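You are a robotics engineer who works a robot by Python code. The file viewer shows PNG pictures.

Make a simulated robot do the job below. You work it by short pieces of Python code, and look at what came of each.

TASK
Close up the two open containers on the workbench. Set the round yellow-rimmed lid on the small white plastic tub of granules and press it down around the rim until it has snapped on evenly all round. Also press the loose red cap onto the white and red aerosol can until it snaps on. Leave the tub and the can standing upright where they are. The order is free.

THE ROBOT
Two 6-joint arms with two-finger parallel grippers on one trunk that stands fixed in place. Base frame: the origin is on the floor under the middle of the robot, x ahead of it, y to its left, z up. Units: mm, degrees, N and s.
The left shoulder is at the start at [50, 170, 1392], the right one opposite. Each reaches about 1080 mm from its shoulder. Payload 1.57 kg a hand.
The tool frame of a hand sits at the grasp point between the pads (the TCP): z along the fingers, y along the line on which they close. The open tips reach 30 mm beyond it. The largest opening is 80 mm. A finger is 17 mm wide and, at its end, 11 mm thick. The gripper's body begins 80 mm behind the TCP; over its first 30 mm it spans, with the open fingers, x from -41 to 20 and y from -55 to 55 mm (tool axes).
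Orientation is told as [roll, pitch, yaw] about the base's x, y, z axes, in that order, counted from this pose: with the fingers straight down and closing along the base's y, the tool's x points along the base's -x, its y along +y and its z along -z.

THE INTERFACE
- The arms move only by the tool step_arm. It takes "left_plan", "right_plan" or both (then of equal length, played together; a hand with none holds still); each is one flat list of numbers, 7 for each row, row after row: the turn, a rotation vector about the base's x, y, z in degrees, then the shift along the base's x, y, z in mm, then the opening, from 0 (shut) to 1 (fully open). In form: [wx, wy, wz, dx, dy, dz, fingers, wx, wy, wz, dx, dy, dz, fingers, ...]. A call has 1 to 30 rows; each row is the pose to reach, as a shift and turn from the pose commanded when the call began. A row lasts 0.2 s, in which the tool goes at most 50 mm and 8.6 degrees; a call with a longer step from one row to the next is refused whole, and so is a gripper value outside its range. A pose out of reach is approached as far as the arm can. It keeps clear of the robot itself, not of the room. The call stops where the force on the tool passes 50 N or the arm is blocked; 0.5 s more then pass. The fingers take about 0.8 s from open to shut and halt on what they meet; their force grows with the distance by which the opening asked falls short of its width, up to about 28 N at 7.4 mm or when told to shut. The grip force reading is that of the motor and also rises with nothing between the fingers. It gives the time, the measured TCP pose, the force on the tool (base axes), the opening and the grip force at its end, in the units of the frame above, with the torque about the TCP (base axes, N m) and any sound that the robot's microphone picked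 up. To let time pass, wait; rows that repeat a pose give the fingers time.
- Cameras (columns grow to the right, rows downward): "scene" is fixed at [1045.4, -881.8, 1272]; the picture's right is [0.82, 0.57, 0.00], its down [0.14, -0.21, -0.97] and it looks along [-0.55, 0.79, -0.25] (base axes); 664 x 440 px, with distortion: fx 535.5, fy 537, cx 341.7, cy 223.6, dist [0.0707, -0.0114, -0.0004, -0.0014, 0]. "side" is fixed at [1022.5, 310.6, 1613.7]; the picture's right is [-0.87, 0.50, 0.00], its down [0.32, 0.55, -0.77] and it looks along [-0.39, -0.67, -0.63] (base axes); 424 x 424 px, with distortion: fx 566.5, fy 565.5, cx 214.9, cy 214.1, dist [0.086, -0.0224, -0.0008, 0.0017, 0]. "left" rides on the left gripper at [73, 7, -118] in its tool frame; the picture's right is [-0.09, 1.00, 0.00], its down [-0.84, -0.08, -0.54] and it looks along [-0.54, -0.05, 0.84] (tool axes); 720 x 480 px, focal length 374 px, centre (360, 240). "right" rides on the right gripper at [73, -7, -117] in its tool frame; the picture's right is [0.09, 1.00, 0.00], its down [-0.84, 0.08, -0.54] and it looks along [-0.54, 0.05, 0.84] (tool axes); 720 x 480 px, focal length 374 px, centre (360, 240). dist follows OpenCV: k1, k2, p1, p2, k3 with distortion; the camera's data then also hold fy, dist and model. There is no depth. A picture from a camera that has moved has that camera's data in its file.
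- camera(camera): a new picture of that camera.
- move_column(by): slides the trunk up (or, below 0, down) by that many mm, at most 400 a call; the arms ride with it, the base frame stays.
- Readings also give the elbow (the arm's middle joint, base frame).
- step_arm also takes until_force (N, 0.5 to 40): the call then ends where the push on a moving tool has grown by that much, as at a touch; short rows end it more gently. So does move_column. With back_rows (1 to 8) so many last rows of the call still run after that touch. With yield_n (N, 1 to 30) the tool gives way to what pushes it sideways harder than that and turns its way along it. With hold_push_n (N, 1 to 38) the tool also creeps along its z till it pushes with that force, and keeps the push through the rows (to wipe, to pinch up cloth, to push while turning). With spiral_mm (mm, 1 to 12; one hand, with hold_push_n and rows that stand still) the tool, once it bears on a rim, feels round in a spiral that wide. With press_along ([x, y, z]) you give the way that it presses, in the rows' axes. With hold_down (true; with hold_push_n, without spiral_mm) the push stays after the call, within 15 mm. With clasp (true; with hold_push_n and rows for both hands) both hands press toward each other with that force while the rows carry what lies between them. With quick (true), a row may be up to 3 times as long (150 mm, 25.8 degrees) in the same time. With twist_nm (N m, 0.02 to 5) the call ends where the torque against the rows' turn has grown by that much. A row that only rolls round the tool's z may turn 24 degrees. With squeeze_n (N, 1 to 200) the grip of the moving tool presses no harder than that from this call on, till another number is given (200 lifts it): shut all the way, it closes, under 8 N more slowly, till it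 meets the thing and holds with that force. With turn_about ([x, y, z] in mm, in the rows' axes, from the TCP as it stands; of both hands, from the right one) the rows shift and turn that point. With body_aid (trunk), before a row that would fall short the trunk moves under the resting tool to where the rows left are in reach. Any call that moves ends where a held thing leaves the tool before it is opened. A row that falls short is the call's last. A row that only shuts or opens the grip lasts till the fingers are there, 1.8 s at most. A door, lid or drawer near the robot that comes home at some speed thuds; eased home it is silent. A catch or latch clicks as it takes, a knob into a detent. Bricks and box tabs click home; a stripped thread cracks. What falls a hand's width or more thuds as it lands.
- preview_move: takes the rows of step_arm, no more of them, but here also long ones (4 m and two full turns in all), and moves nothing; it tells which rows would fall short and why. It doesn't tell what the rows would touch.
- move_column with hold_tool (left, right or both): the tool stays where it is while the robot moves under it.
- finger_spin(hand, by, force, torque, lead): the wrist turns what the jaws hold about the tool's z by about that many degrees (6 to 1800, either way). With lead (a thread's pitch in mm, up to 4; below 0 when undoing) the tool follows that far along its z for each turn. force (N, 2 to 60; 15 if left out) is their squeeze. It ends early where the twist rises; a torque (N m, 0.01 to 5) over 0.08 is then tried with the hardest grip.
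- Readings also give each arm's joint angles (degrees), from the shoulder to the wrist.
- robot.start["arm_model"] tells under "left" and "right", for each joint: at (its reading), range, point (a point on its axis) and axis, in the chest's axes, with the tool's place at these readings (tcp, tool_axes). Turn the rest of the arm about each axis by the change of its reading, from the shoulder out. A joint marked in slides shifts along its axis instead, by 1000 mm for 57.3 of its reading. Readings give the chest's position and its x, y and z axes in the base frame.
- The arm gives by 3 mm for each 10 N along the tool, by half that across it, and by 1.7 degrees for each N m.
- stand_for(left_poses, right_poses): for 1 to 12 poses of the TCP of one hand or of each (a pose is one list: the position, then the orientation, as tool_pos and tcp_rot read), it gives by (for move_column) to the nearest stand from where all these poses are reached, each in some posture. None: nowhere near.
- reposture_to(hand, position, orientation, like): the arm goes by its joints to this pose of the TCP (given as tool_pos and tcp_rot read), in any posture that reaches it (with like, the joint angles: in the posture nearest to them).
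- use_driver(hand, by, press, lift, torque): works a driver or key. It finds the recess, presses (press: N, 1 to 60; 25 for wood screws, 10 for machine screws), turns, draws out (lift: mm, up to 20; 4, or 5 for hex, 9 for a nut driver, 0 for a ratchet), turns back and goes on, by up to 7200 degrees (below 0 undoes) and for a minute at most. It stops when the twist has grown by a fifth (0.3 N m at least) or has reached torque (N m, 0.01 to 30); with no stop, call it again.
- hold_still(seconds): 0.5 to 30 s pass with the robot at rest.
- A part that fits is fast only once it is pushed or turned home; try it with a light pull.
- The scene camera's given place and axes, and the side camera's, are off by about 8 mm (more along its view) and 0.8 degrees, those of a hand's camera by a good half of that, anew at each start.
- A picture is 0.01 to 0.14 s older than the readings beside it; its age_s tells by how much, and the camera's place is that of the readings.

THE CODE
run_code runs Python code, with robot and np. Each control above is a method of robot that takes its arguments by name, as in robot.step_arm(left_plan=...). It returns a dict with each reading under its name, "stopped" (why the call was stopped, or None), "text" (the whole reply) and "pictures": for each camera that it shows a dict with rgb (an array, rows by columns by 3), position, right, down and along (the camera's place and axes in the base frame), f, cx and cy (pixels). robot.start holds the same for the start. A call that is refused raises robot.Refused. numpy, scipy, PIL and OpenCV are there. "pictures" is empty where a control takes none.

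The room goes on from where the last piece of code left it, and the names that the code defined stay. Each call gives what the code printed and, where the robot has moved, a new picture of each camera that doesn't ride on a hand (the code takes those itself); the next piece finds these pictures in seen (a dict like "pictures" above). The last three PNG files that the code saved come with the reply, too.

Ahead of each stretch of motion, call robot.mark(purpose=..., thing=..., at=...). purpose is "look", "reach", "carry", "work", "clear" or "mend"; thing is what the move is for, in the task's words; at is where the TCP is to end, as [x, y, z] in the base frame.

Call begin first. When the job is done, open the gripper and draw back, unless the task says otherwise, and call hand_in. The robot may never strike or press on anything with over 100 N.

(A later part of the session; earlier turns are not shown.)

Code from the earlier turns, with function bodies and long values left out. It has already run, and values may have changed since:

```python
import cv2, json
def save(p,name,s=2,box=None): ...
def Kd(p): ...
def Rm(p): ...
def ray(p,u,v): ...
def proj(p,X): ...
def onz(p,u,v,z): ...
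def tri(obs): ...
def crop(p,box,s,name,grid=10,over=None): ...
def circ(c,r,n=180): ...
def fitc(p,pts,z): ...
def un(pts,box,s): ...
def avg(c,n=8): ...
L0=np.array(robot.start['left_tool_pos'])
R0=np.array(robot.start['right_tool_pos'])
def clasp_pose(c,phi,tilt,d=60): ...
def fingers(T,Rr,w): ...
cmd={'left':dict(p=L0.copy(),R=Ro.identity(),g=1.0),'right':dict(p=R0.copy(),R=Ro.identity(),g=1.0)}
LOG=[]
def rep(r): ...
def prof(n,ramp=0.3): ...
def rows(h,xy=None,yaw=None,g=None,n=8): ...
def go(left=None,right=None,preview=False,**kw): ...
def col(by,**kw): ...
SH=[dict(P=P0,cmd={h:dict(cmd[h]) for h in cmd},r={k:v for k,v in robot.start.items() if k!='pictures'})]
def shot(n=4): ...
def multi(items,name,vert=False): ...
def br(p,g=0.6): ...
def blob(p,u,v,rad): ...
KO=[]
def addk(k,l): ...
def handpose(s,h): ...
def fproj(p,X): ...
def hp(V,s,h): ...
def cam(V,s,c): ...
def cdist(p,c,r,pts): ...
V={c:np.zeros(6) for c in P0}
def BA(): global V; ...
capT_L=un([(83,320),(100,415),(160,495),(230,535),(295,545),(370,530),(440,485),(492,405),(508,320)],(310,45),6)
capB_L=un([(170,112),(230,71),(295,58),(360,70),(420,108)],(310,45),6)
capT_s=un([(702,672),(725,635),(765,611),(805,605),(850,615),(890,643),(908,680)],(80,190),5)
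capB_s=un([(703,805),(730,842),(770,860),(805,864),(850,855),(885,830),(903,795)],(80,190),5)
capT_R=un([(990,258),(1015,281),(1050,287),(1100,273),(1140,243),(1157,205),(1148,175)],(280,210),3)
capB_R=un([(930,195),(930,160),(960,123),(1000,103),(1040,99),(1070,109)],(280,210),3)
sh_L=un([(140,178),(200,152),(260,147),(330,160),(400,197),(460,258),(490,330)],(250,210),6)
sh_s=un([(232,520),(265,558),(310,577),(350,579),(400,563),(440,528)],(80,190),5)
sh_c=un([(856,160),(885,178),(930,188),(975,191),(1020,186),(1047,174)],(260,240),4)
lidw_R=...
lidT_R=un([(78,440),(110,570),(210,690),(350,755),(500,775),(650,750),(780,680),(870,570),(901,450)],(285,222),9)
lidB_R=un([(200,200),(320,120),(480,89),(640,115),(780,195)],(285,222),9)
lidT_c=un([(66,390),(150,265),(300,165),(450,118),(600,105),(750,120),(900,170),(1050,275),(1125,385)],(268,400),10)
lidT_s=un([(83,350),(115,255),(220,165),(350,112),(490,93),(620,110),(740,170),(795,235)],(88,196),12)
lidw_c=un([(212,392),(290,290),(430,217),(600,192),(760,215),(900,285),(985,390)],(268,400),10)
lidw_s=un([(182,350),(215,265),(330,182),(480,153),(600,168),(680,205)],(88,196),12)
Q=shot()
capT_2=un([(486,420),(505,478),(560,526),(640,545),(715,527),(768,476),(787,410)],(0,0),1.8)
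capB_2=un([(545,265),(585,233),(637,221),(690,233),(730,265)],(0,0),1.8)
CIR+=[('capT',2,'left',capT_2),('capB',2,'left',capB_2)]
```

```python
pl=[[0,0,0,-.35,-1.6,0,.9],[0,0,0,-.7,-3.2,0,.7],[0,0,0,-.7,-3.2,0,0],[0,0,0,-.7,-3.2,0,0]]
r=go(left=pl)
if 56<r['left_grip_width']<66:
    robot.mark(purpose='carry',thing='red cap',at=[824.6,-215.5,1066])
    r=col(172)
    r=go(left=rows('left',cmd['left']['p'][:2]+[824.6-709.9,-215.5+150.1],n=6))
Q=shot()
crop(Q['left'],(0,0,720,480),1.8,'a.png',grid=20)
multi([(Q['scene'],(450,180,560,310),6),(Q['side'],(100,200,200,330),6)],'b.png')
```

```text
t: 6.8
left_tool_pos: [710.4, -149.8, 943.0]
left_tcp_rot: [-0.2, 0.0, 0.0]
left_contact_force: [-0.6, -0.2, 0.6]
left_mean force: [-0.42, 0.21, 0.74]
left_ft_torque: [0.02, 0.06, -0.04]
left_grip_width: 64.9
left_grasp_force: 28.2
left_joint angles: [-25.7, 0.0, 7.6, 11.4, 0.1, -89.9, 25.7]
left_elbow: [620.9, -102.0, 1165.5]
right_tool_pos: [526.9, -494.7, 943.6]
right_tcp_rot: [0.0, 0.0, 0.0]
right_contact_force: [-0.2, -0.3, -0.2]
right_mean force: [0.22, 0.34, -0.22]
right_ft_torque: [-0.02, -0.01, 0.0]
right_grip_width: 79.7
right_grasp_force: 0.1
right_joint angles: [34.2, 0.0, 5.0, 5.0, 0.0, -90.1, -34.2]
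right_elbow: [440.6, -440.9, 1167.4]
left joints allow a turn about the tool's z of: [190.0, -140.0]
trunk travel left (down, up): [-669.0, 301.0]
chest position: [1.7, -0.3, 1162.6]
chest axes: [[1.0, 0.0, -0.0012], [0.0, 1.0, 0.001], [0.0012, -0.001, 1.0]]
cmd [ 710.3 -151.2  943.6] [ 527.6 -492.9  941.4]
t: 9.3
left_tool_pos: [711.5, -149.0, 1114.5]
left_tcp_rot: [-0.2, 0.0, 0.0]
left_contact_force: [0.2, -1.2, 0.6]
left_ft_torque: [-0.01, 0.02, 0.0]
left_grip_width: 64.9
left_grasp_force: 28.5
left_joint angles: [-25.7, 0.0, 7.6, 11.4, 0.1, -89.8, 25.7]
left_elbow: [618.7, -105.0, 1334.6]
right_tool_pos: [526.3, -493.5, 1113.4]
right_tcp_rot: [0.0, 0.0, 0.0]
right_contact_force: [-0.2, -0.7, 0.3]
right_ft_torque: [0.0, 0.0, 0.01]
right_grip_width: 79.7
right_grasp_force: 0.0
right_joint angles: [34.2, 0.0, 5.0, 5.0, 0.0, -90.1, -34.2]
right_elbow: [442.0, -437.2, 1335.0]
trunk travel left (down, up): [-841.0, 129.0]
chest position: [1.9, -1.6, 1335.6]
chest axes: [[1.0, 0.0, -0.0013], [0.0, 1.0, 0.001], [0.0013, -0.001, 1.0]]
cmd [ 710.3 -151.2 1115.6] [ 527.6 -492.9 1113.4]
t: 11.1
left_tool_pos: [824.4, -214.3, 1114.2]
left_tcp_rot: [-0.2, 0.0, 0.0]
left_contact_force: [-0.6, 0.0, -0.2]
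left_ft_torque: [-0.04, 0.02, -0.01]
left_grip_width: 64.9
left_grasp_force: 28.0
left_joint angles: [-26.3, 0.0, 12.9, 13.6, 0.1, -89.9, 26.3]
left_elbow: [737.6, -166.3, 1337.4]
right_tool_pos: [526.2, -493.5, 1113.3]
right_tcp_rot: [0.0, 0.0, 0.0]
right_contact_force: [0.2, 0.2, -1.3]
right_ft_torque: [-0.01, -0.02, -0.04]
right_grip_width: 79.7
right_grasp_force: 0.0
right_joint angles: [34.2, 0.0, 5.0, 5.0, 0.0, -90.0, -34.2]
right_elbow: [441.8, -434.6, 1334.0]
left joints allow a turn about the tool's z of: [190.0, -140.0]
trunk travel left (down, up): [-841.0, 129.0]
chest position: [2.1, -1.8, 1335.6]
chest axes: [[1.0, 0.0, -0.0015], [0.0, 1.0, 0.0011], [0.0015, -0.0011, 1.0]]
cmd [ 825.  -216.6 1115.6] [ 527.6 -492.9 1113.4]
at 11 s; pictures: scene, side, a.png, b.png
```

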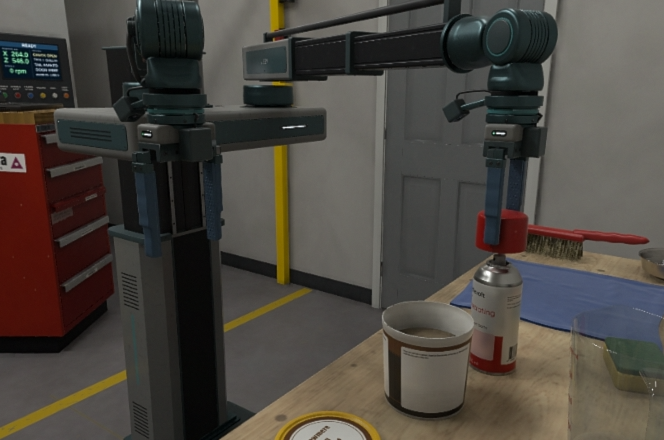

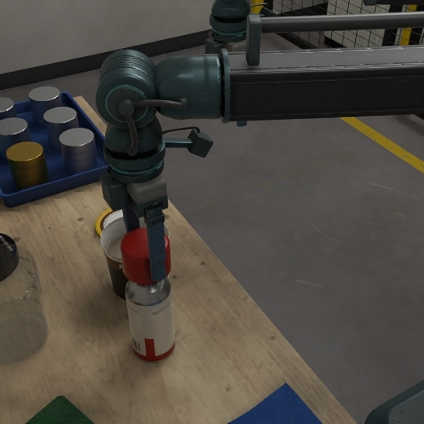

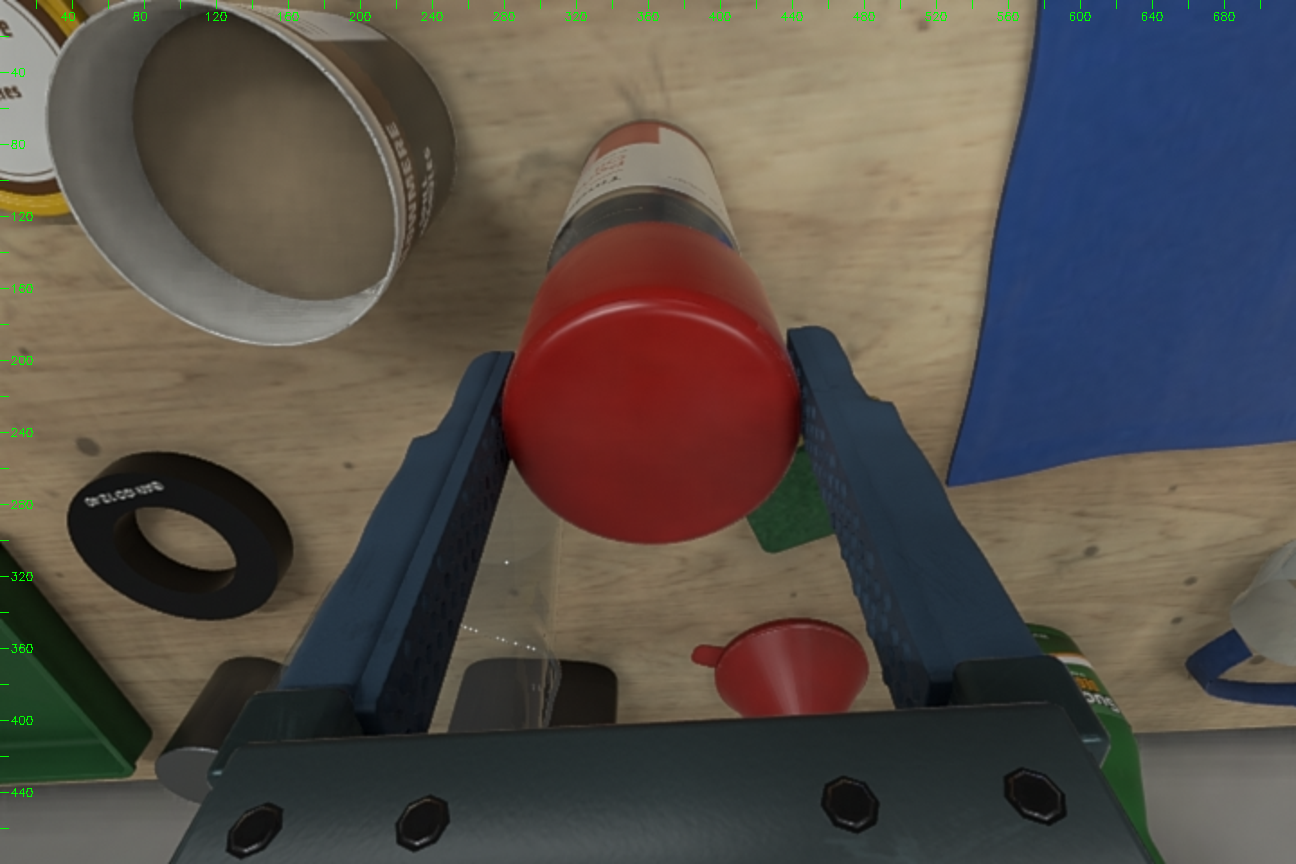

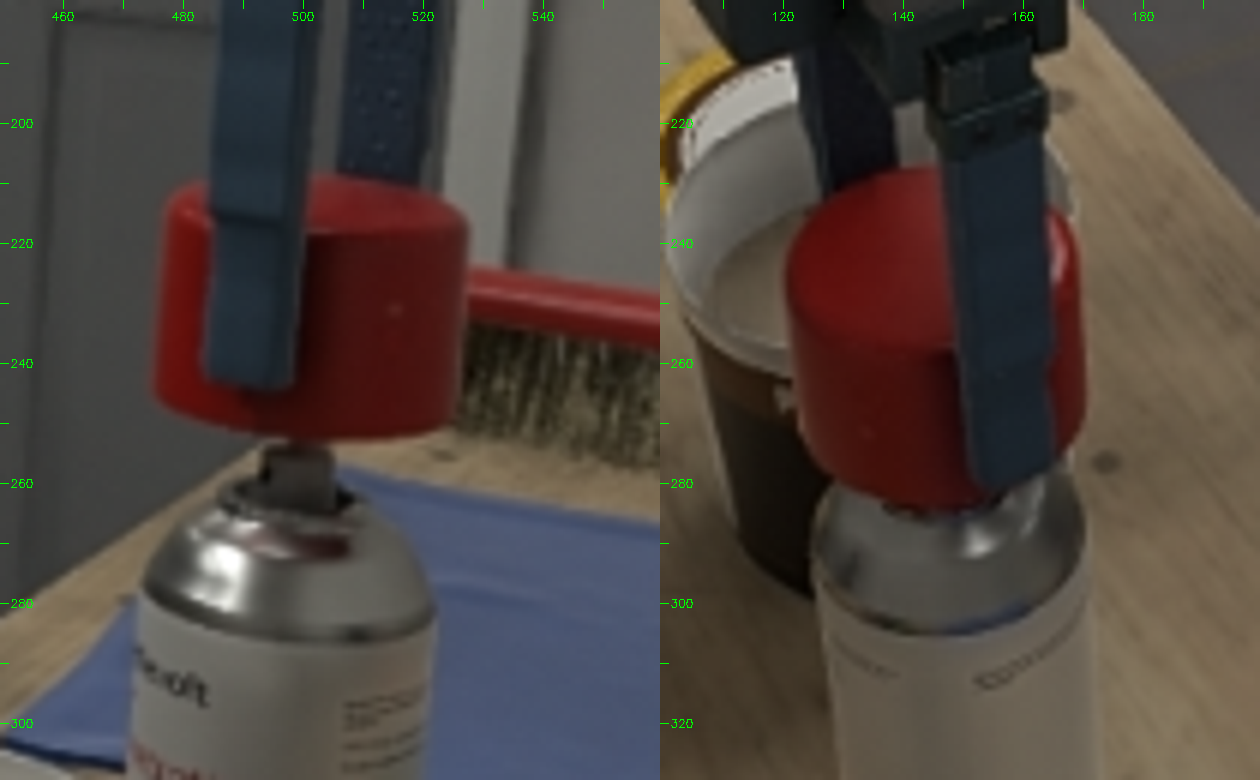

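```python
c3T=un([(503,420),(521,476),(575,524),(655,544),(730,526),(780,476),(799,410)],(0,0),1.8)
c3B=un([(560,263),(598,233),(650,221),(702,233),(742,265)],(0,0),1.8)
c3Bc=un([(155,402),(185,421),(250,436),(320,440),(400,438),(448,428)],(450,180),6)
c3Bs=un([(803-660,440),(830-660,480),(880-660,505),(940-660,513),(1065-660,455),(1085-660,415)],(100,200),6)
sh3=un([(570,222),(605,195),(648,185),(690,194),(725,222)],(0,0),1.8)
tub3=un([(46,115),(58,50),(100,8),(60,190),(110,265),(190,324),(280,346),(345,330),(392,280),(405,215),(390,150),(345,85),(280,35)],(0,0),1.8)
CIR+=[('c3B',3,'left',c3B),('c3B',3,'scene',c3Bc),('c3B',3,'side',c3Bs),('sh',3,'left',sh3),('tub',3,'left',tub3)]
addk(8,[(3,'left',512.5,13.5,6)]);addk(7,[(3,'left',48.5,247.5,9)])
V['c3B']=np.array([824,-215,1070,31.])
BA(); print(hp(V,3,'left')[0])
print(fitc(cam(V,3,'left'),c3T,V['capT'][2]+172))
ax=V['sh'][:2]
X=np.r_[circ([*ax,1023.6],31,60),circ([*ax,V['zb'][0]+172],31.3,60),circ([*ax,V['capT'][2]+172],31.3,60)]
multi([(cam(V,3,c),b,6,[(fproj(cam(V,3,c),X),(0,255,255))]) for c,b in(('scene',(450,180,560,310)),('side',(100,200,200,330)))],'b.png')
crop(cam(V,3,'left'),(260,60,460,320),4,'a.png',over=[(fproj(cam(V,3,'left'),X),(0,255,255))])
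```

```text
{'knot': (0.36, 0.9), 'tip': (0.44, 0.8), 'pad': (0.48, 1.0), 'cir': (0.83, 5.0), 'pt': (0.26, 0.3), 'cam': (0.93, 2.7), 'hand': (0.47, 1.6)}
scene [  8.05 -19.15  -1.32  -0.56   0.57   0.56] +- [2.31 1.27 2.11 0.16 0.16 0.11]
side [-3.16 -7.79 -5.56  0.2  -0.24  0.05] +- [1.79 1.22 2.05 0.11 0.11 0.11]
left [ 3.14 -0.14  0.05 -0.17  0.13  0.11] +- [0.42 0.32 0.44 0.12 0.1  0.08]
right [-0.53  1.08  8.39  0.42 -0.06 -0.27] +- [0.39 0.37 0.49 0.13 0.11 0.09]
zb [898.48] +- [0.55]
pad [8.24] +- [0.12]
tub [ 787.87 -347.79 1004.28   55.11] +- [0.53 0.46 0.53 0.15]
noz [ 824.82 -215.74 1057.76] +- [0.64 0.62 0.73]
capT [ 710.41 -150.29  941.56   31.26] +- [0.55 0.42 0.72 0.22]
capB [ 710.3  -150.63  896.64   31.24] +- [0.63 0.48 1.07 0.42]
sh [ 824.47 -215.43 1024.07   31.03] +- [0.56 0.5  0.76 0.4 ]
lidw [ 750.   -498.65  906.21   42.08] +- [0.8  0.66 0.77 0.35]
lidT [ 750.61 -499.05  907.55   57.19] +- [0.83 0.67 0.91 0.54]
c3B [ 824.16 -213.49 1068.37   31.93] +- [0.59 0.53 0.84 0.47]
[ 823.91242886 -213.20726    1113.26163784]
(array([ 822.8, -213.2,   30.3]), 0.29)
at 11 s; pictures: b.png, a.png
```

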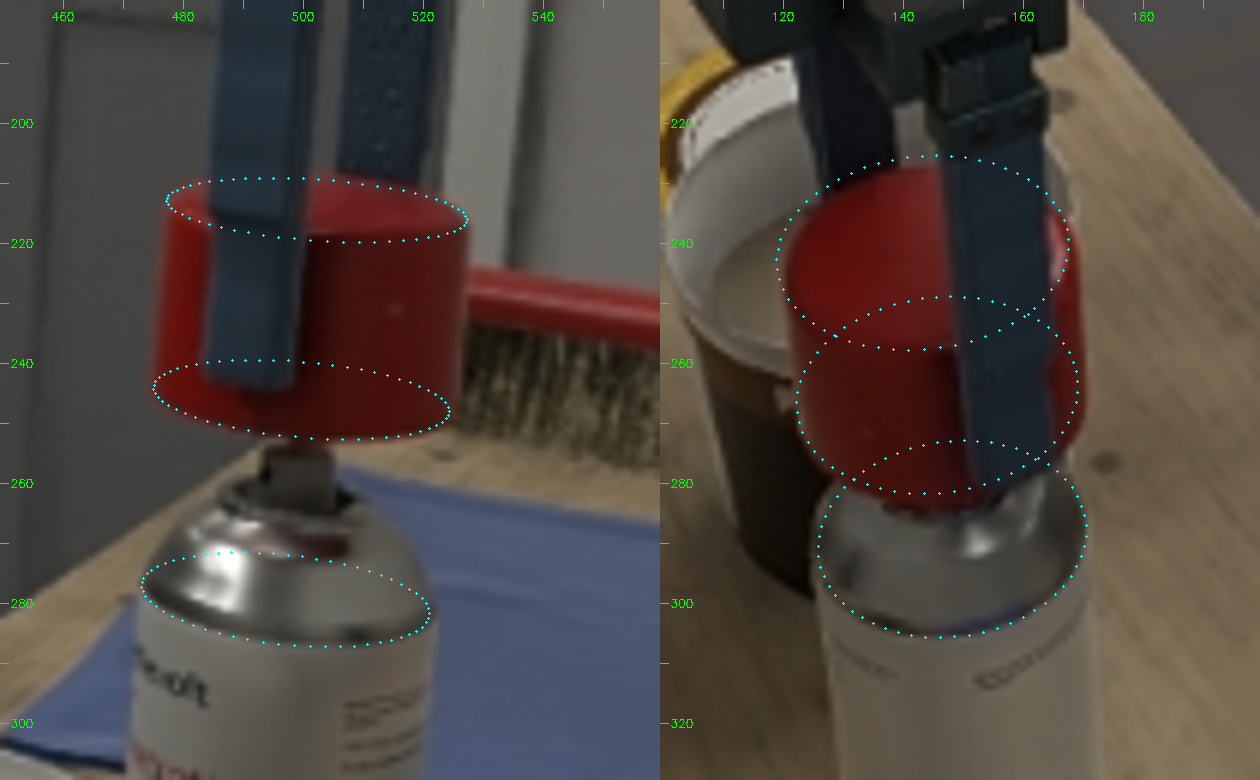

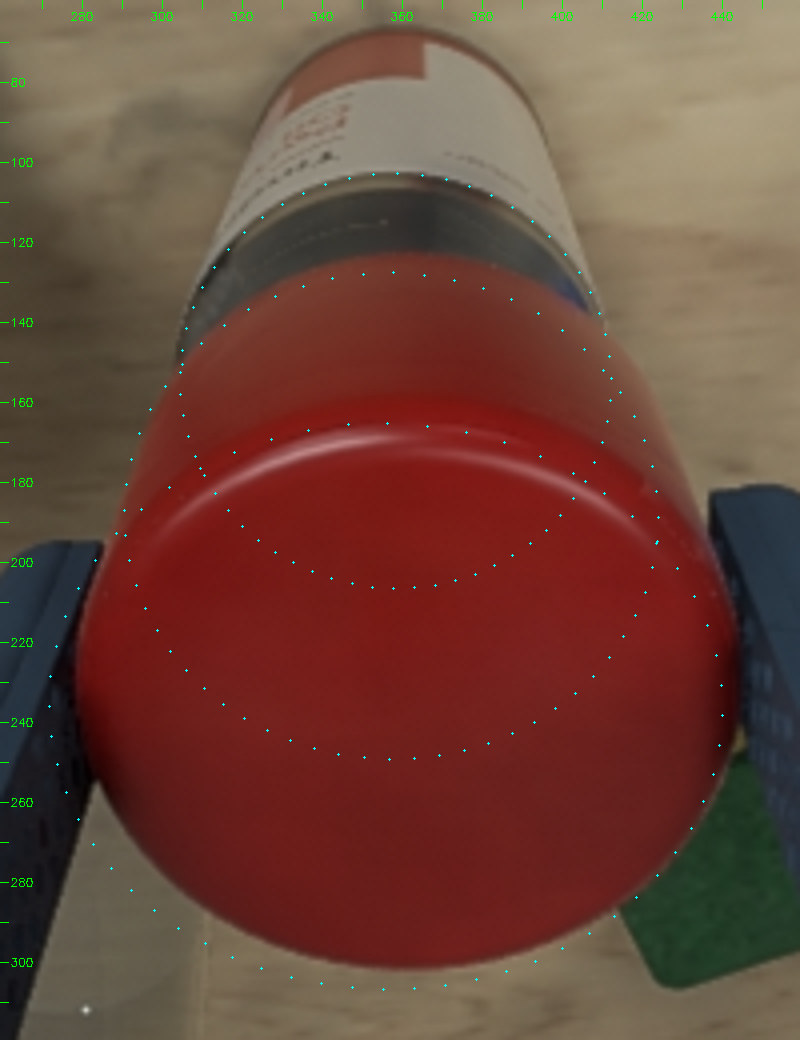

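```python
def col(by,**kw):
    r=robot.move_column(by=float(by),**kw)
    dz=-897.0-r['trunk travel left (down, up)'][0]
    cmd['left']['p'][2]=L0[2]+dz; cmd['right']['p'][2]=R0[2]+dz
    rep(r); return r
def rep(r):
    LOG.append((dict(left=cmd['left']['p'].copy(),right=cmd['right']['p'].copy()),{k:v for k,v in r.items() if k!='pictures'}))
    print('; '.join(l for l in r['text'].split('\n') if not any(w in l for w in('elbow','chest axes','joints allow'))))
    print('   cmd',np.round(cmd['left']['p'],1),np.round(cmd['right']['p'],1),'stopped:',r['stopped'])
r=go(left=[[0,0,0,.7,-2,0,0]])
r=col(-34)
robot.mark(purpose='work',thing='red cap',at=[824.6,-215.5,1062])
r=col(-22,until_force=30)
Q=shot()
crop(Q['left'],(260,60,460,320),4,'a.png')
multi([(Q['scene'],(450,200,560,330),6),(Q['side'],(100,220,200,350),6)],'b.png')
```

```text
t: 11.6; left_tool_pos: [826.3, -214.9, 1113.7]; left_tcp_rot: [-0.2, 0.0, 0.0]; left_contact_force: [-0.1, 0.2, -1.0]; left_ft_torque: [0.0, -0.03, -0.02]; left_grip_width: 64.9; left_grasp_force: 28.1; left_joint angles: [-26.4, 0.0, 12.9, 13.6, 0.1, -89.8, 26.4]; right_tool_pos: [526.2, -493.5, 1113.3]; right_tcp_rot: [0.0, 0.0, 0.0]; right_contact_force: [0.4, 1.2, 0.8]; right_ft_torque: [-0.03, 0.02, 0.0]; right_grip_width: 79.7; right_grasp_force: 0.1; right_joint angles: [34.2, 0.0, 5.0, 5.0, 0.0, -90.0, -34.2]; trunk travel left (down, up): [-841.0, 129.0]; chest position: [2.1, -1.8, 1335.6]
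   cmd [ 825.7 -218.6 1115.6] [ 527.6 -492.9 1113.4] stopped: None
t: 12.6; left_tool_pos: [825.2, -216.7, 1079.9]; left_tcp_rot: [-0.2, 0.0, 0.0]; left_contact_force: [1.3, -0.2, -0.6]; left_ft_torque: [0.0, -0.01, -0.01]; left_grip_width: 64.9; left_grasp_force: 28.2; left_joint angles: [-26.4, 0.0, 13.0, 13.6, 0.1, -89.8, 26.4]; right_tool_pos: [525.6, -494.2, 1080.4]; right_tcp_rot: [0.0, 0.0, 0.0]; right_contact_force: [-0.5, 0.3, -0.4]; right_ft_torque: [-0.03, -0.01, 0.0]; right_grip_width: 79.7; right_grasp_force: 0.1; right_joint angles: [34.2, 0.0, 5.0, 5.0, 0.0, -90.0, -34.2]; trunk travel left (down, up): [-807.0, 163.0]; chest position: [2.9, -1.9, 1301.4]
   cmd [ 825.7 -218.6 1081.6] [ 527.6 -492.9 1079.4] stopped: None
t: 14.2; left_tool_pos: [827.2, -214.8, 1069.7]; left_tcp_rot: [-0.2, 0.0, 0.0]; left_contact_force: [0.1, 0.5, -3.2]; left_ft_torque: [-0.02, -0.02, -0.04]; left_grip_width: 64.9; left_grasp_force: 27.9; left_joint angles: [-26.3, 0.0, 13.0, 13.6, 0.1, -89.8, 26.3]; right_tool_pos: [526.1, -494.3, 1070.2]; right_tcp_rot: [0.0, 0.1, 0.0]; right_contact_force: [0.5, -0.3, 0.3]; right_ft_torque: [0.0, 0.01, -0.04]; right_grip_width: 79.7; right_grasp_force: 0.0; right_joint angles: [34.3, 0.0, 5.0, 5.0, 0.0, -90.1, -34.3]; trunk travel left (down, up): [-798.0, 172.0]; chest position: [2.1, -0.6, 1292.4]; heard: snap; stopped: the force on the tool changed by as much as was asked; the commanded pose is now the measured one
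   cmd [ 825.7 -218.6 1072.6] [ 527.6 -492.9 1070.4] stopped: the force on the tool changed by as much as was asked; the commanded pose is now the measured one
at 14 s; pictures: scene, side, a.png, b.png
```

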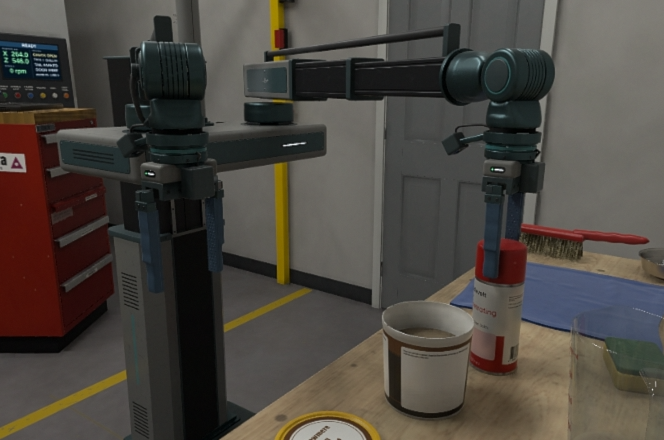

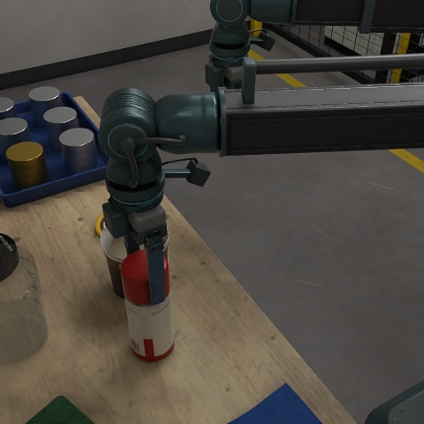

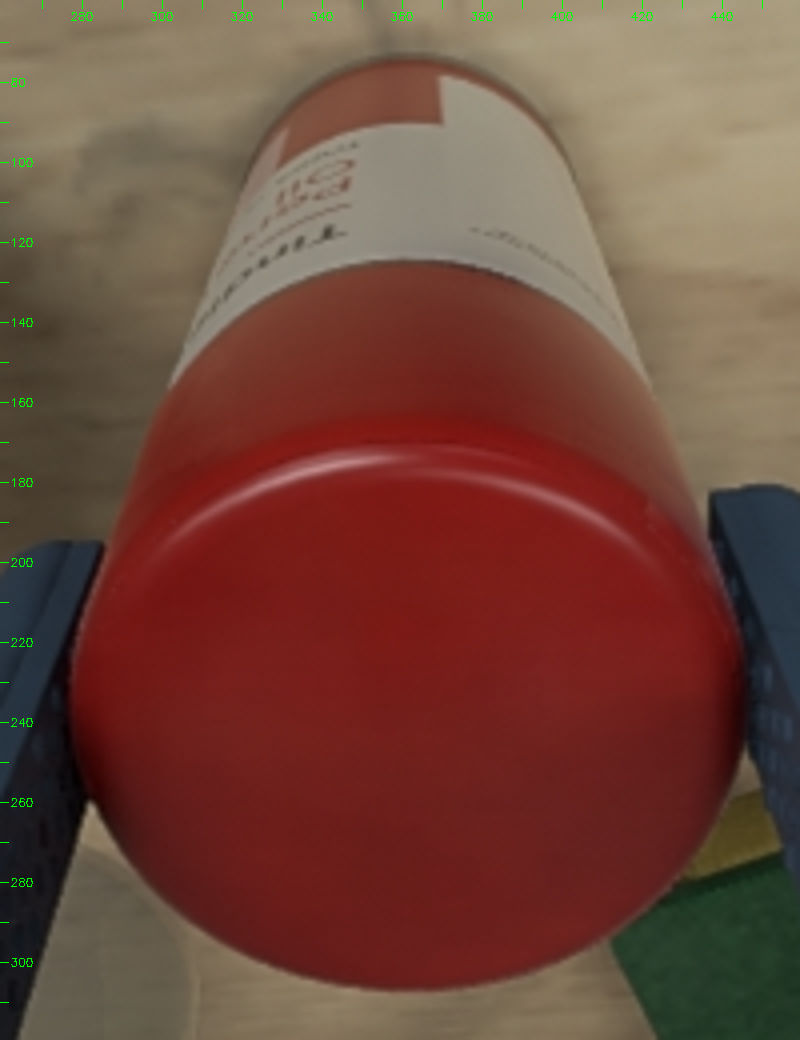

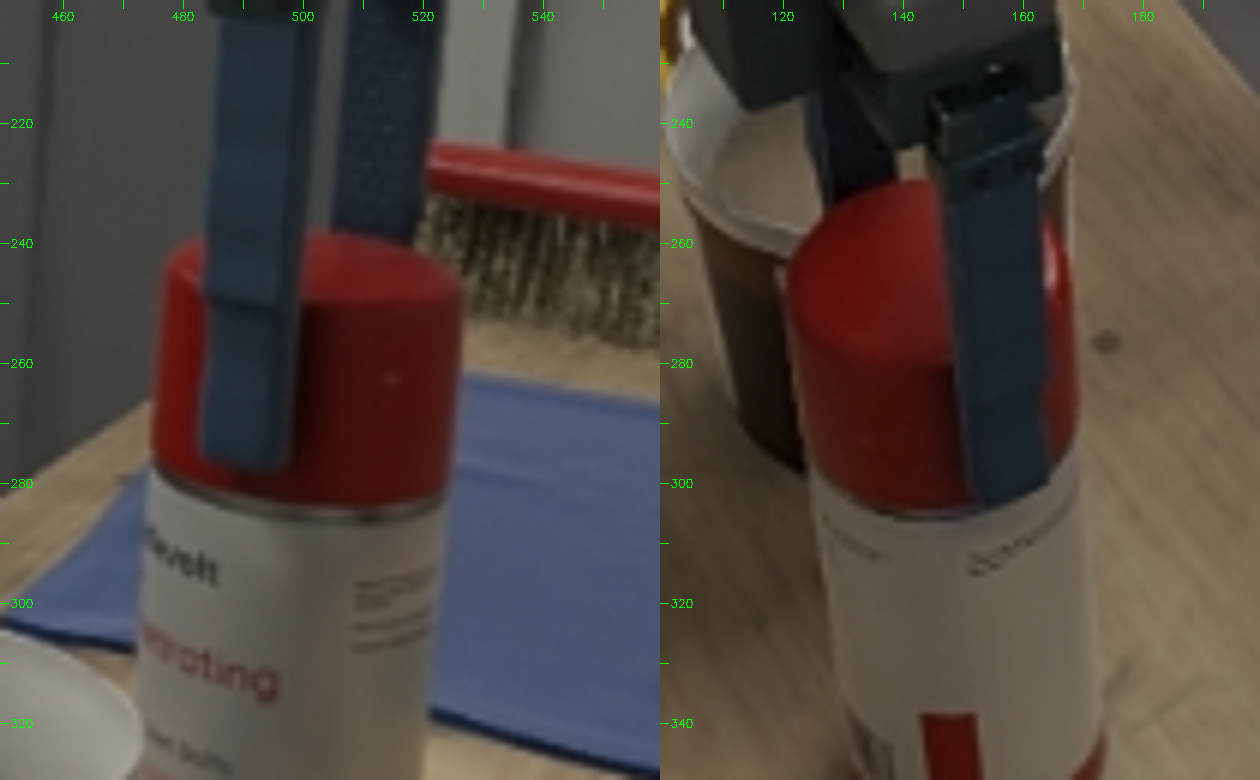

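```python
r=robot.hold_still(seconds=0.5); rep(r)
multi([(SH[3]['P']['scene'],(460,270,535,385),7),(Q['scene'],(460,270,535,385),7)],'a.png')
multi([(SH[3]['P']['side'],(115,280,190,370),7),(Q['side'],(115,280,190,370),7)],'b.png')
def shift(a,b,box):
    g=lambda p:cv2.cvtColor(np.asarray(p['rgb'],np.float32),cv2.COLOR_RGB2GRAY)
    A=g(a)[box[1]:box[3],box[0]:box[2]];W=np.array([[1,0,box[0]],[0,1,box[1]]],np.float32)
    cc,W=cv2.findTransformECC(A,g(b),W,cv2.MOTION_TRANSLATION,(3,100,1e-6),None,1);return np.round(W[:,2]-box[:2],2),round(cc,3)
print(shift(SH[3]['P']['scene'],Q['scene'],(478,330,512,370)),shift(SH[3]['P']['side'],Q['side'],(135,333,168,358)))
```

```text
t: 14.8; left_tool_pos: [825.6, -216.2, 1071.5]; left_tcp_rot: [-0.2, 0.0, 0.1]; left_contact_force: [0.1, -0.5, -3.1]; left_mean force: [0.04, 0.15, -2.62]; left_ft_torque: [-0.01, -0.01, 0.0]; left_grip_width: 64.9; left_grasp_force: 27.5; left_joint angles: [-26.4, 0.0, 13.0, 13.6, 0.2, -89.8, 26.3]; right_tool_pos: [525.6, -494.5, 1070.6]; right_tcp_rot: [0.0, 0.0, 0.0]; right_contact_force: [0.4, 0.1, -0.2]; right_mean force: [0.08, -0.35, 0.31]; right_ft_torque: [0.0, 0.0, 0.01]; right_grip_width: 79.7; right_grasp_force: 0.1; right_joint angles: [34.3, 0.0, 5.0, 5.0, 0.0, -90.0, -34.3]; trunk travel left (down, up): [-798.0, 172.0]; chest position: [1.9, -0.6, 1292.8]
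   cmd [ 825.7 -218.6 1072.6] [ 527.6 -492.9 1070.4] stopped: None
(array([1.58, 0.09]), 0.995) (array([-0.93,  0.45]), 0.994)
at 15 s; pictures: scene, side, a.png, b.png
```

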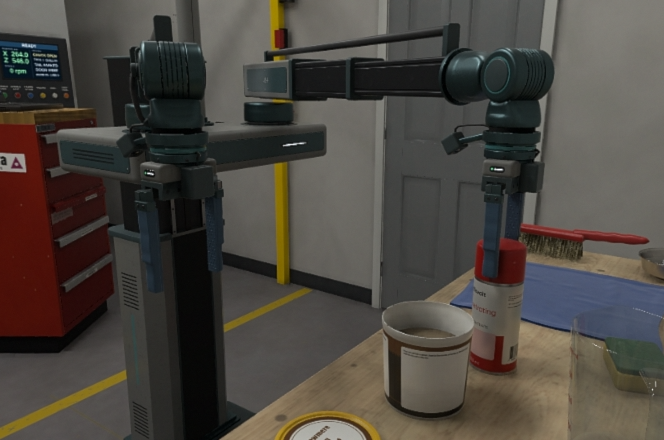

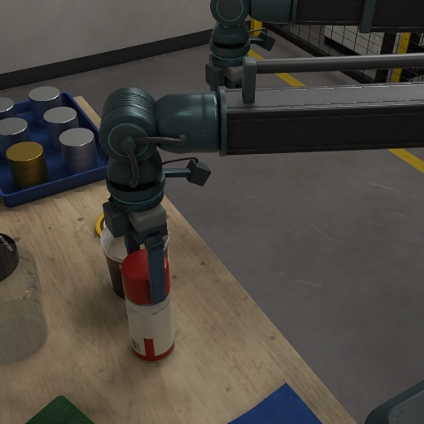

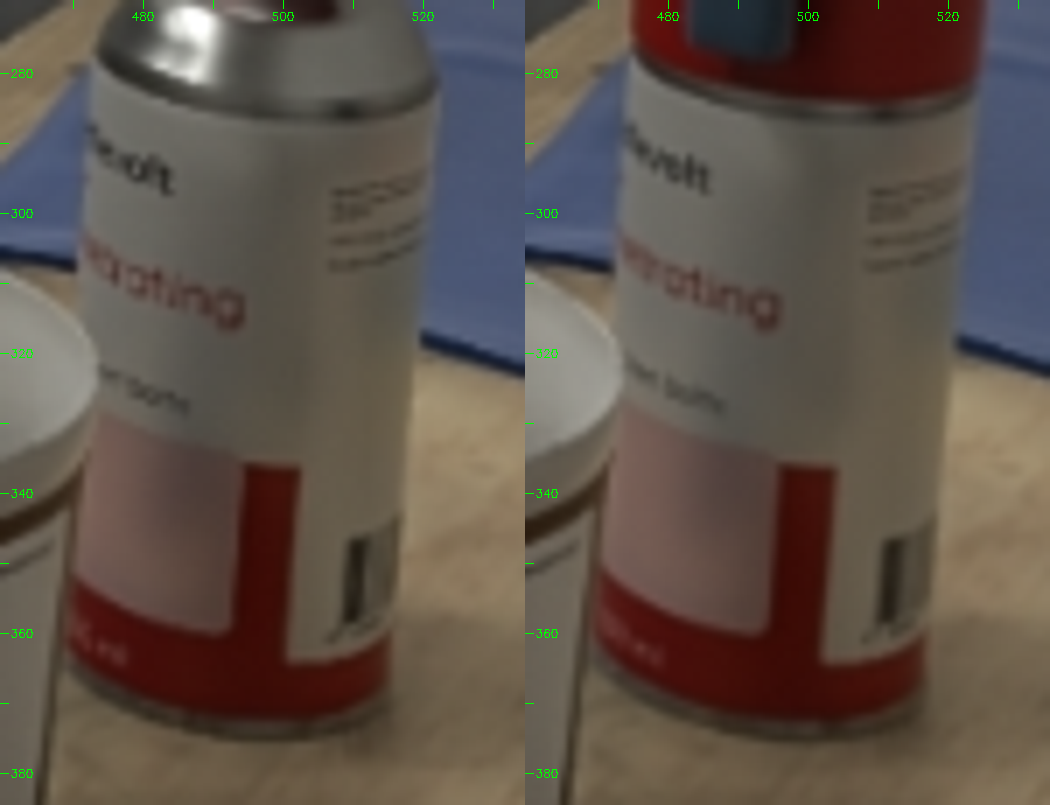

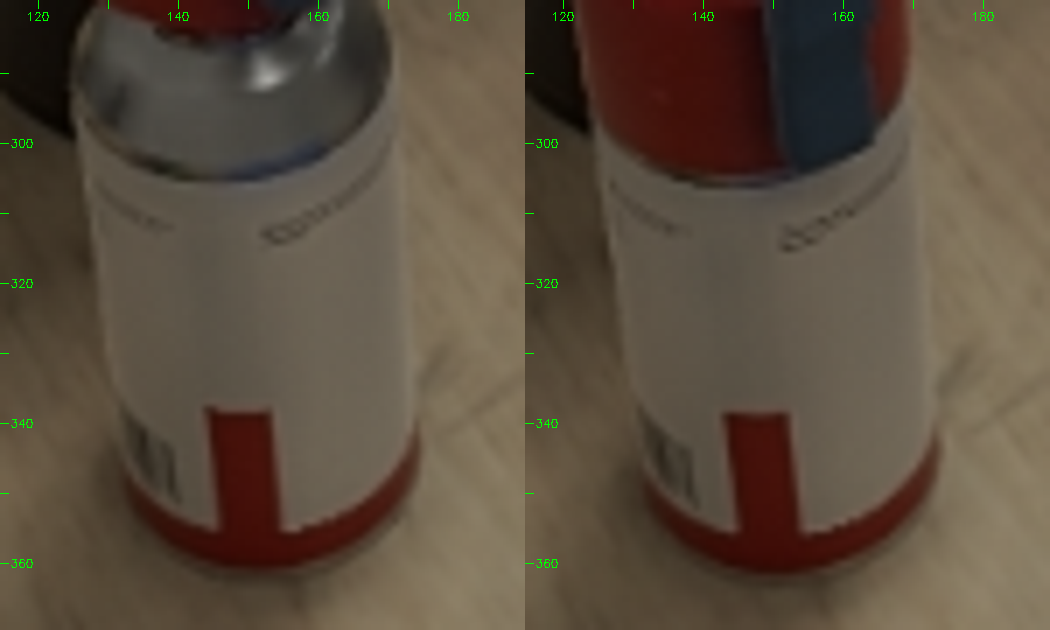

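```python
robot.mark(purpose='clear',thing='red cap',at=[826,-216,1121])
r=go(left=[[0,0,0,0,0,0,1]])
r=col(50)
cmd['left']['p'][:2]=[826.2,-215.7]; cmd['right']['p'][:2]=[526.0,-494.0]
def uv(a): return np.array([np.cos(np.radians(a)),np.sin(np.radians(a))])
lid0=np.array([750.4,-498.9]); lid1=np.array([703,-470.]); PHI=105
pl=rows('left',lid1+61*uv(PHI),yaw=PHI-180,g=.75,n=21); pr=rows('right',lid0-67*uv(132),yaw=132,g=.75,n=21)
robot.mark(purpose='reach',thing='yellow-rimmed lid',at=[*(lid0-67*uv(132)),931])
r=go(left=pl,right=pr)
Q=shot()
crop(Q['left'],(0,0,720,480),1.8,'a.png',grid=20)
crop(Q['right'],(0,0,720,480),1.8,'b.png',grid=20)
print(len(SH)-1)
```

```text
t: 15.6; left_tool_pos: [826.1, -216.3, 1072.3]; left_tcp_rot: [-0.1, 0.0, 0.1]; left_contact_force: [0.8, 0.1, 0.6]; left_mean force: [0.03, -0.38, -2.05]; left_ft_torque: [-0.02, -0.03, 0.0]; left_grip_width: 79.8; left_grasp_force: 0.0; left_joint angles: [-26.4, 0.0, 13.0, 13.6, 0.1, -89.9, 26.3]; right_tool_pos: [526.1, -494.2, 1071.6]; right_tcp_rot: [0.0, 0.0, 0.0]; right_contact_force: [0.5, -0.4, -0.1]; right_mean force: [0.02, 0.17, -0.1]; right_ft_torque: [0.0, 0.01, -0.02]; right_grip_width: 79.7; right_grasp_force: 0.1; right_joint angles: [34.3, 0.0, 5.0, 5.0, 0.0, -90.0, -34.3]; trunk travel left (down, up): [-798.0, 172.0]; chest position: [2.0, -0.1, 1293.2]
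   cmd [ 825.7 -218.6 1072.6] [ 527.6 -492.9 1070.4] stopped: None
t: 16.5; left_tool_pos: [826.7, -215.6, 1121.9]; left_tcp_rot: [-0.1, 0.0, 0.1]; left_contact_force: [-0.5, -0.4, 0.4]; left_ft_torque: [0.01, -0.02, 0.06]; left_grip_width: 79.8; left_grasp_force: 0.1; left_joint angles: [-26.4, 0.0, 13.0, 13.6, 0.1, -89.9, 26.3]; right_tool_pos: [525.8, -493.8, 1122.1]; right_tcp_rot: [0.0, 0.0, 0.0]; right_contact_force: [0.8, -0.2, 0.0]; right_ft_torque: [0.0, 0.0, -0.01]; right_grip_width: 79.7; right_grasp_force: 0.0; right_joint angles: [34.2, 0.0, 5.0, 5.0, 0.0, -90.1, -34.2]; trunk travel left (down, up): [-848.0, 122.0]; chest position: [2.0, -2.2, 1343.8]
   cmd [ 825.7 -218.6 1122.6] [ 527.6 -492.9 1120.4] stopped: None
t: 21.2; left_tool_pos: [689.4, -410.7, 1121.1]; left_tcp_rot: [-0.1, -0.1, -75.0]; left_contact_force: [-0.1, -0.8, -0.8]; left_ft_torque: [0.06, 0.0, -0.02]; left_grip_width: 59.9; left_grasp_force: 0.0; left_joint angles: [-42.3, 0.0, 12.9, 13.4, 0.2, -89.8, -32.7]; right_tool_pos: [795.3, -549.4, 1120.1]; right_tcp_rot: [0.2, -0.3, 132.0]; right_contact_force: [-0.2, -0.3, 0.0]; right_ft_torque: [0.0, 0.01, -0.02]; right_grip_width: 58.9; right_grasp_force: 0.0; right_joint angles: [26.9, 0.0, 12.4, 12.4, -0.1, -90.1, -158.9]; trunk travel left (down, up): [-848.0, 122.0]; chest position: [1.8, -3.3, 1342.5]
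   cmd [ 687.2 -411.1 1122.6] [ 795.2 -548.7 1120.4] stopped: None
5
at 21 s; pictures: scene, side, a.png, b.png
```

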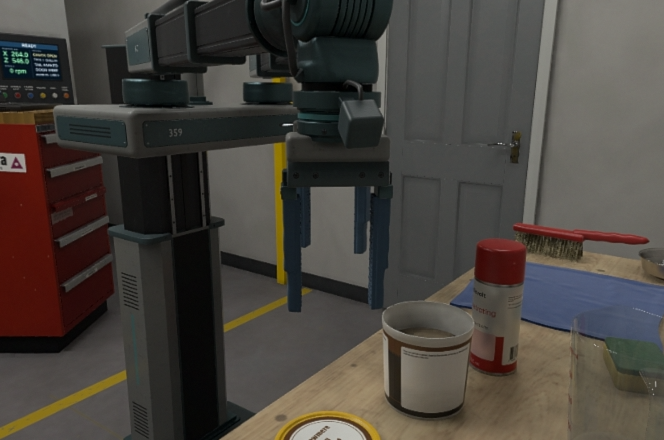

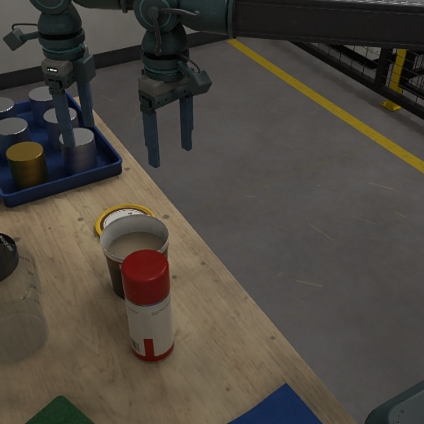

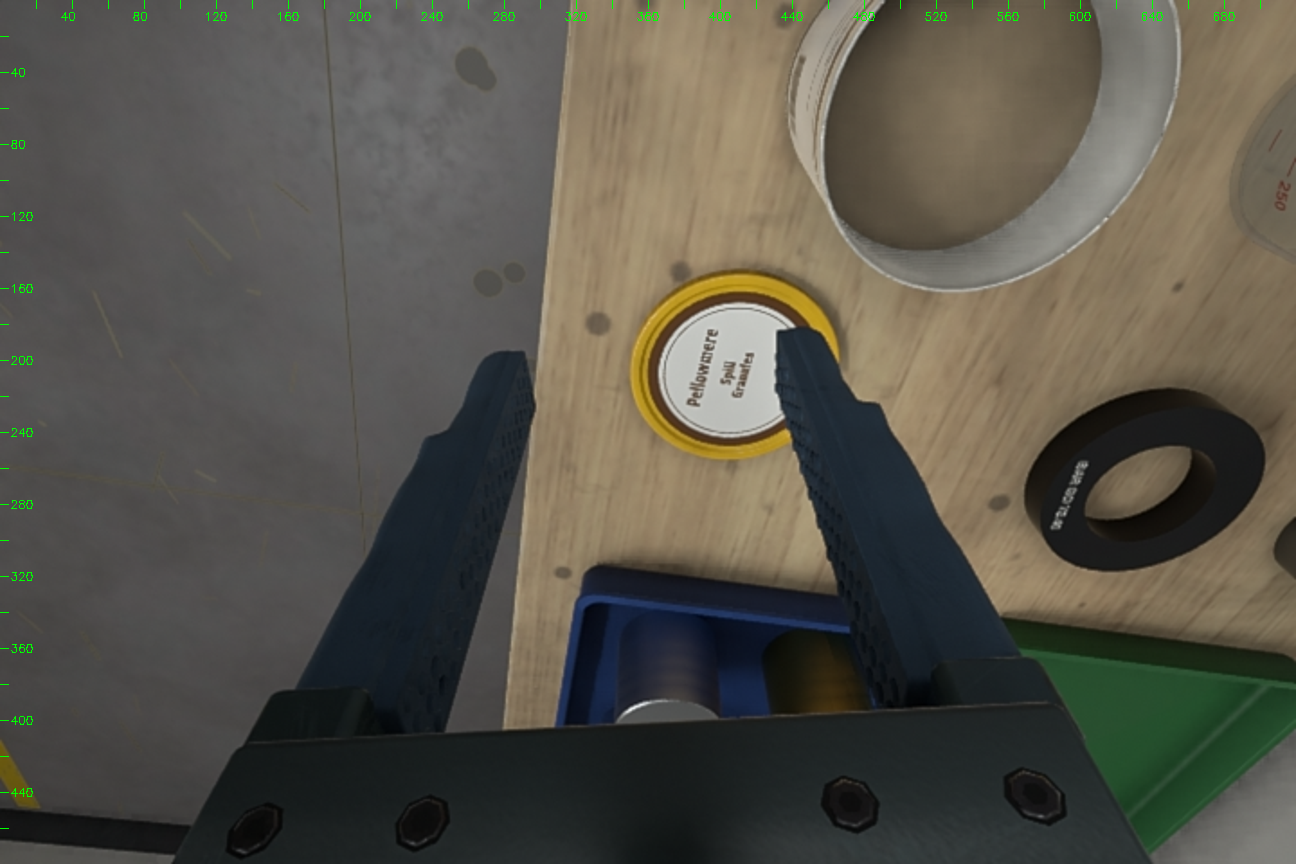

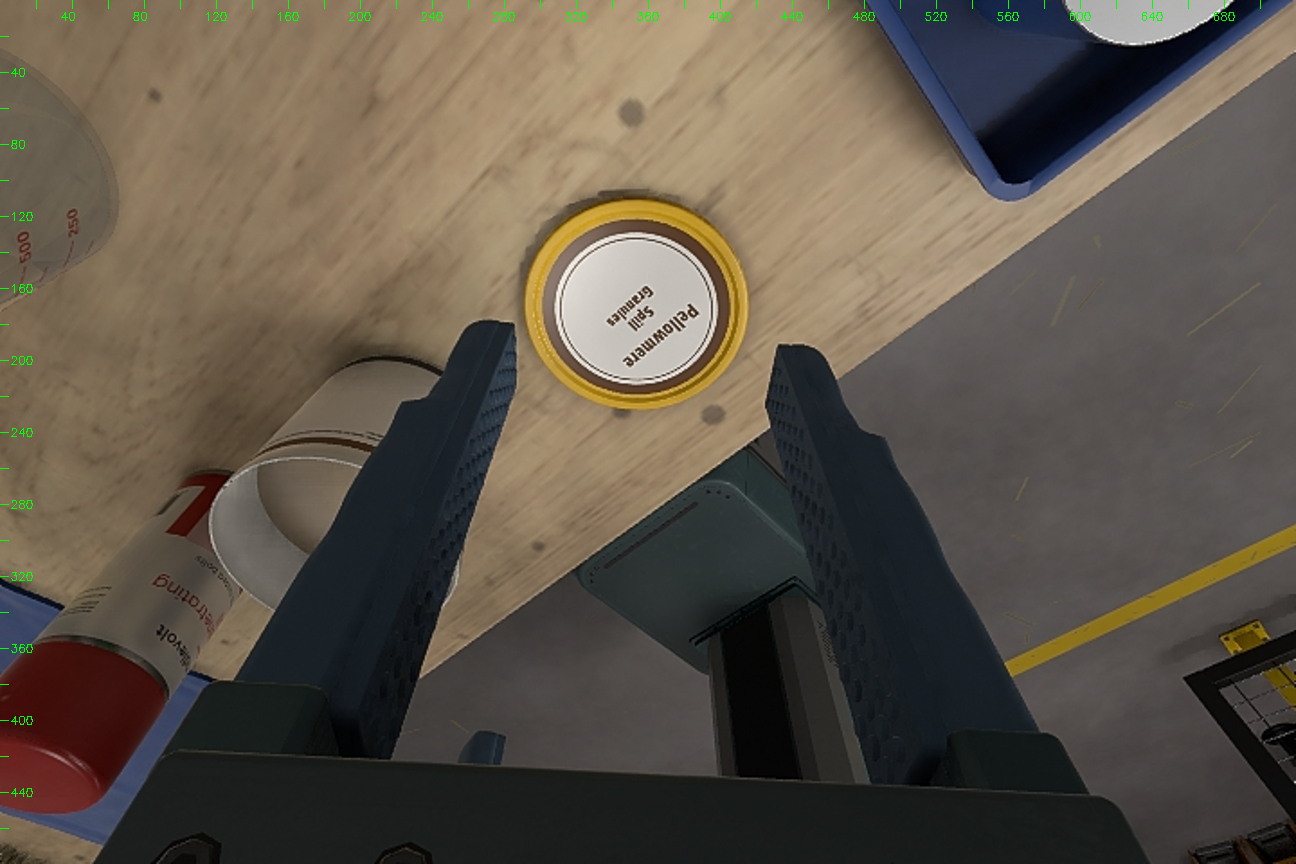

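```python
from scipy.ndimage import map_coordinates
def edgepts(p,c,r,sign,span=3,n=36,thr=40,ch=None,angs=None):
    # radial search on the plane z=c[2]; sign -1: bright inside, dark outside
    a=np.asarray(p['rgb'],float); g=a.mean(2) if ch is None else a@np.array(ch); out=[]
    rs=np.linspace(r-span,r+span,61)
    for t in (np.linspace(0,2*np.pi,n,endpoint=False) if angs is None else np.radians(angs)):
        q=fproj(p,np.c_[c[0]+rs*np.cos(t),c[1]+rs*np.sin(t),np.full(61,c[2])])
        if q.min()<1 or q[:,0].max()>g.shape[1]-2 or q[:,1].max()>g.shape[0]-2: continue
        v=map_coordinates(g,[q[:,1],q[:,0]],order=3); d=sign*np.gradient(v); i=np.argmax(d)
        if 5<i<55 and sign*(v[min(i+10,60)]-v[max(i-10,0)])>thr: out.append(tuple(q[i]))
    return out
def robust(p,pts,z,tol=.5):
    pts=list(pts)
    while True:
        q,_=fitc(p,pts,z); X=np.array([onz(p,u,v,z) for u,v in pts]); e=abs(np.hypot(X[:,0]-q[0],X[:,1]-q[1])-q[2])
        if e.max()<tol: return pts
        pts.pop(int(e.argmax()))
addk(1,[(5,'left',331.5,179.5,11),(5,'right',395.5,230,10)]);addk(6,[(5,'right',350.5,62,12)]);addk(7,[(5,'left',554.5,279,9)]);addk(3,[(5,'right',298.8,303.5,6)]);addk(5,[(5,'left',377.6,150.6,0)])
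addk(9,[(5,'left',654,159,6),(5,'right',85.5,53,6),(3,'left',193,258,5),(1,'left',50,259,4)])
for c in('left','right'):
    p=cam(V,5,c); pts=robust(p,edgepts(p,V['lidw'][:3],42,-1,span=3.5),906.2); print(len(pts),fitc(p,pts,906.2)); CIR.append(('lidw',5,c,pts))
tub5=un([(880,3),(843,60),(823,130),(828,200),(858,252),(905,283),(960,292),(1030,276),(1100,227),(1152,160),(1180,80),(1176,10)],(0,0),1.8)
tub5r=un([(360,465),(300,457),(250,463),(218,492),(209,525),(220,565),(245,592),(272,610)],(0,0),1.8)
lidT5=un([(525,305),(540,252),(580,213),(637,198),(695,213),(735,253),(748,305),(735,355),(695,394),(637,410),(580,394),(540,356)],(0,0),1.8)
CIR+=[('tub',5,'left',tub5),('tub',5,'right',tub5r),('lidT',5,'right',lidT5)]
BA(); print(hp(V,5,'left')[0],hp(V,5,'right')[0])
```

```text
27 (array([ 750.8, -499.8,   41.9]), 0.09)
27 (array([ 748.9, -500.5,   41.8]), 0.14)
{'knot': (33.07, 242.3), 'tip': (3.58, 7.2), 'pad': (3.22, 6.5), 'cir': (4.06, 19.4), 'pt': (3.67, 4.9), 'cam': (2.32, 5.7), 'hand': (7.38, 35.0)}
scene [ -0.67 -23.28 -18.73  -2.11  -0.13   0.42] +- [1.99 1.13 1.88 0.15 0.14 0.1 ]
side [-0.81 -7.17 -9.66 -0.31 -0.47  0.84] +- [1.65 1.13 1.85 0.1  0.1  0.1 ]
left [-0.09 -0.23 -4.41 -1.68  0.11  0.4 ] +- [0.35 0.27 0.4  0.09 0.07 0.07]
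right [ 1.47 -3.39 15.67  2.29 -1.31 -1.42] +- [0.32 0.31 0.42 0.09 0.09 0.08]
zb [906.59] +- [0.48]
pad [8.17] +- [0.12]
tub [ 786.05 -354.2  1003.88   55.48] +- [0.37 0.35 0.45 0.12]
noz [ 823.89 -207.76 1062.14] +- [0.59 0.59 0.7 ]
capT [ 706.33 -147.5   948.52   30.77] +- [0.47 0.38 0.68 0.21]
capB [ 706.93 -148.26  908.72   33.52] +- [0.56 0.45 1.02 0.46]
sh [ 824.85 -214.6  1028.58   33.81] +- [0.55 0.48 0.7  0.46]
lidw [ 745.42 -498.32  911.8    40.12] +- [0.44 0.41 0.56 0.13]
lidT [ 746.23 -497.83  912.62   55.13] +- [0.53 0.48 0.71 0.26]
c3B [ 823.05 -215.38 1070.09   31.67] +- [0.56 0.49 0.78 0.46]
[ 689.80377641 -419.56028063 1109.54697143] [ 797.63008901 -545.22331752 1109.82728853]
at 21 s; pictures: none, as the robot has not moved
```

```python
KO[:]=[k for k in KO if not(k[0]==9 and k[1]==1)]
BA(); print(hp(V,5,'left')[0],hp(V,5,'right')[0])
```

```text
{'knot': (0.46, 1.3), 'tip': (0.53, 1.0), 'pad': (0.71, 1.7), 'cir': (0.77, 5.7), 'pt': (0.24, 0.4), 'cam': (0.95, 2.8), 'hand': (0.55, 1.8)}
scene [  9.44 -19.66  -2.62  -0.67   0.64   0.48] +- [2.06 1.16 1.92 0.15 0.14 0.1 ]
side [-2.57 -7.94 -4.02  0.26 -0.26  0.01] +- [1.66 1.14 1.86 0.1  0.1  0.1 ]
left [ 3.66 -0.49 -0.21 -0.08  0.04  0.13] +- [0.35 0.26 0.39 0.09 0.07 0.07]
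right [-0.47  1.5   7.97  0.36  0.1  -0.26] +- [0.33 0.32 0.44 0.09 0.09 0.08]
zb [898.27] +- [0.5]
pad [8.27] +- [0.12]
tub [ 788.38 -348.98 1004.09   55.06] +- [0.37 0.35 0.46 0.12]
noz [ 825.16 -216.47 1057.62] +- [0.59 0.59 0.7 ]
capT [ 710.59 -150.71  941.32   31.32] +- [0.48 0.38 0.69 0.22]
capB [ 710.49 -151.01  896.31   31.3 ] +- [0.54 0.45 1.04 0.42]
sh [ 824.78 -216.16 1023.75   31.  ] +- [0.51 0.47 0.73 0.41]
lidw [ 750.2  -499.2   905.68   42.04] +- [0.45 0.42 0.58 0.13]
lidT [ 750.49 -499.93  907.23   57.39] +- [0.53 0.49 0.73 0.28]
c3B [ 824.44 -214.3  1068.09   31.91] +- [0.55 0.5  0.8  0.47]
[ 688.12465882 -409.61103274 1120.75791736] [ 796.28356112 -548.72290566 1120.52544442]
at 21 s; pictures: none, as the robot has not moved
```

```python
r=col(-178)
Q=shot()
crop(Q['left'],(0,0,720,480),1.8,'a.png',grid=20)
crop(Q['right'],(0,0,720,480),1.8,'b.png',grid=20)
print(len(SH)-1)
```

```text
t: 23.8; left_tool_pos: [688.6, -411.2, 942.0]; left_tcp_rot: [-0.1, -0.1, -75.0]; left_contact_force: [0.6, 0.1, -0.1]; left_ft_torque: [0.0, 0.01, 0.0]; left_grip_width: 59.9; left_grasp_force: 0.0; left_joint angles: [-42.2, 0.0, 12.9, 13.4, 0.2, -89.8, -32.7]; right_tool_pos: [794.7, -548.4, 941.7]; right_tcp_rot: [0.1, -0.3, 132.0]; right_contact_force: [0.1, -0.2, -0.1]; right_ft_torque: [-0.01, 0.01, 0.02]; right_grip_width: 58.9; right_grasp_force: 0.1; right_joint angles: [26.9, 0.0, 12.4, 12.4, -0.1, -90.1, -158.8]; trunk travel left (down, up): [-670.0, 300.0]; chest position: [2.6, -2.1, 1165.1]
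   cmd [ 687.2 -411.1  944.6] [ 795.2 -548.7  942.4] stopped: None
6
at 24 s; pictures: scene, side, a.png, b.png
```

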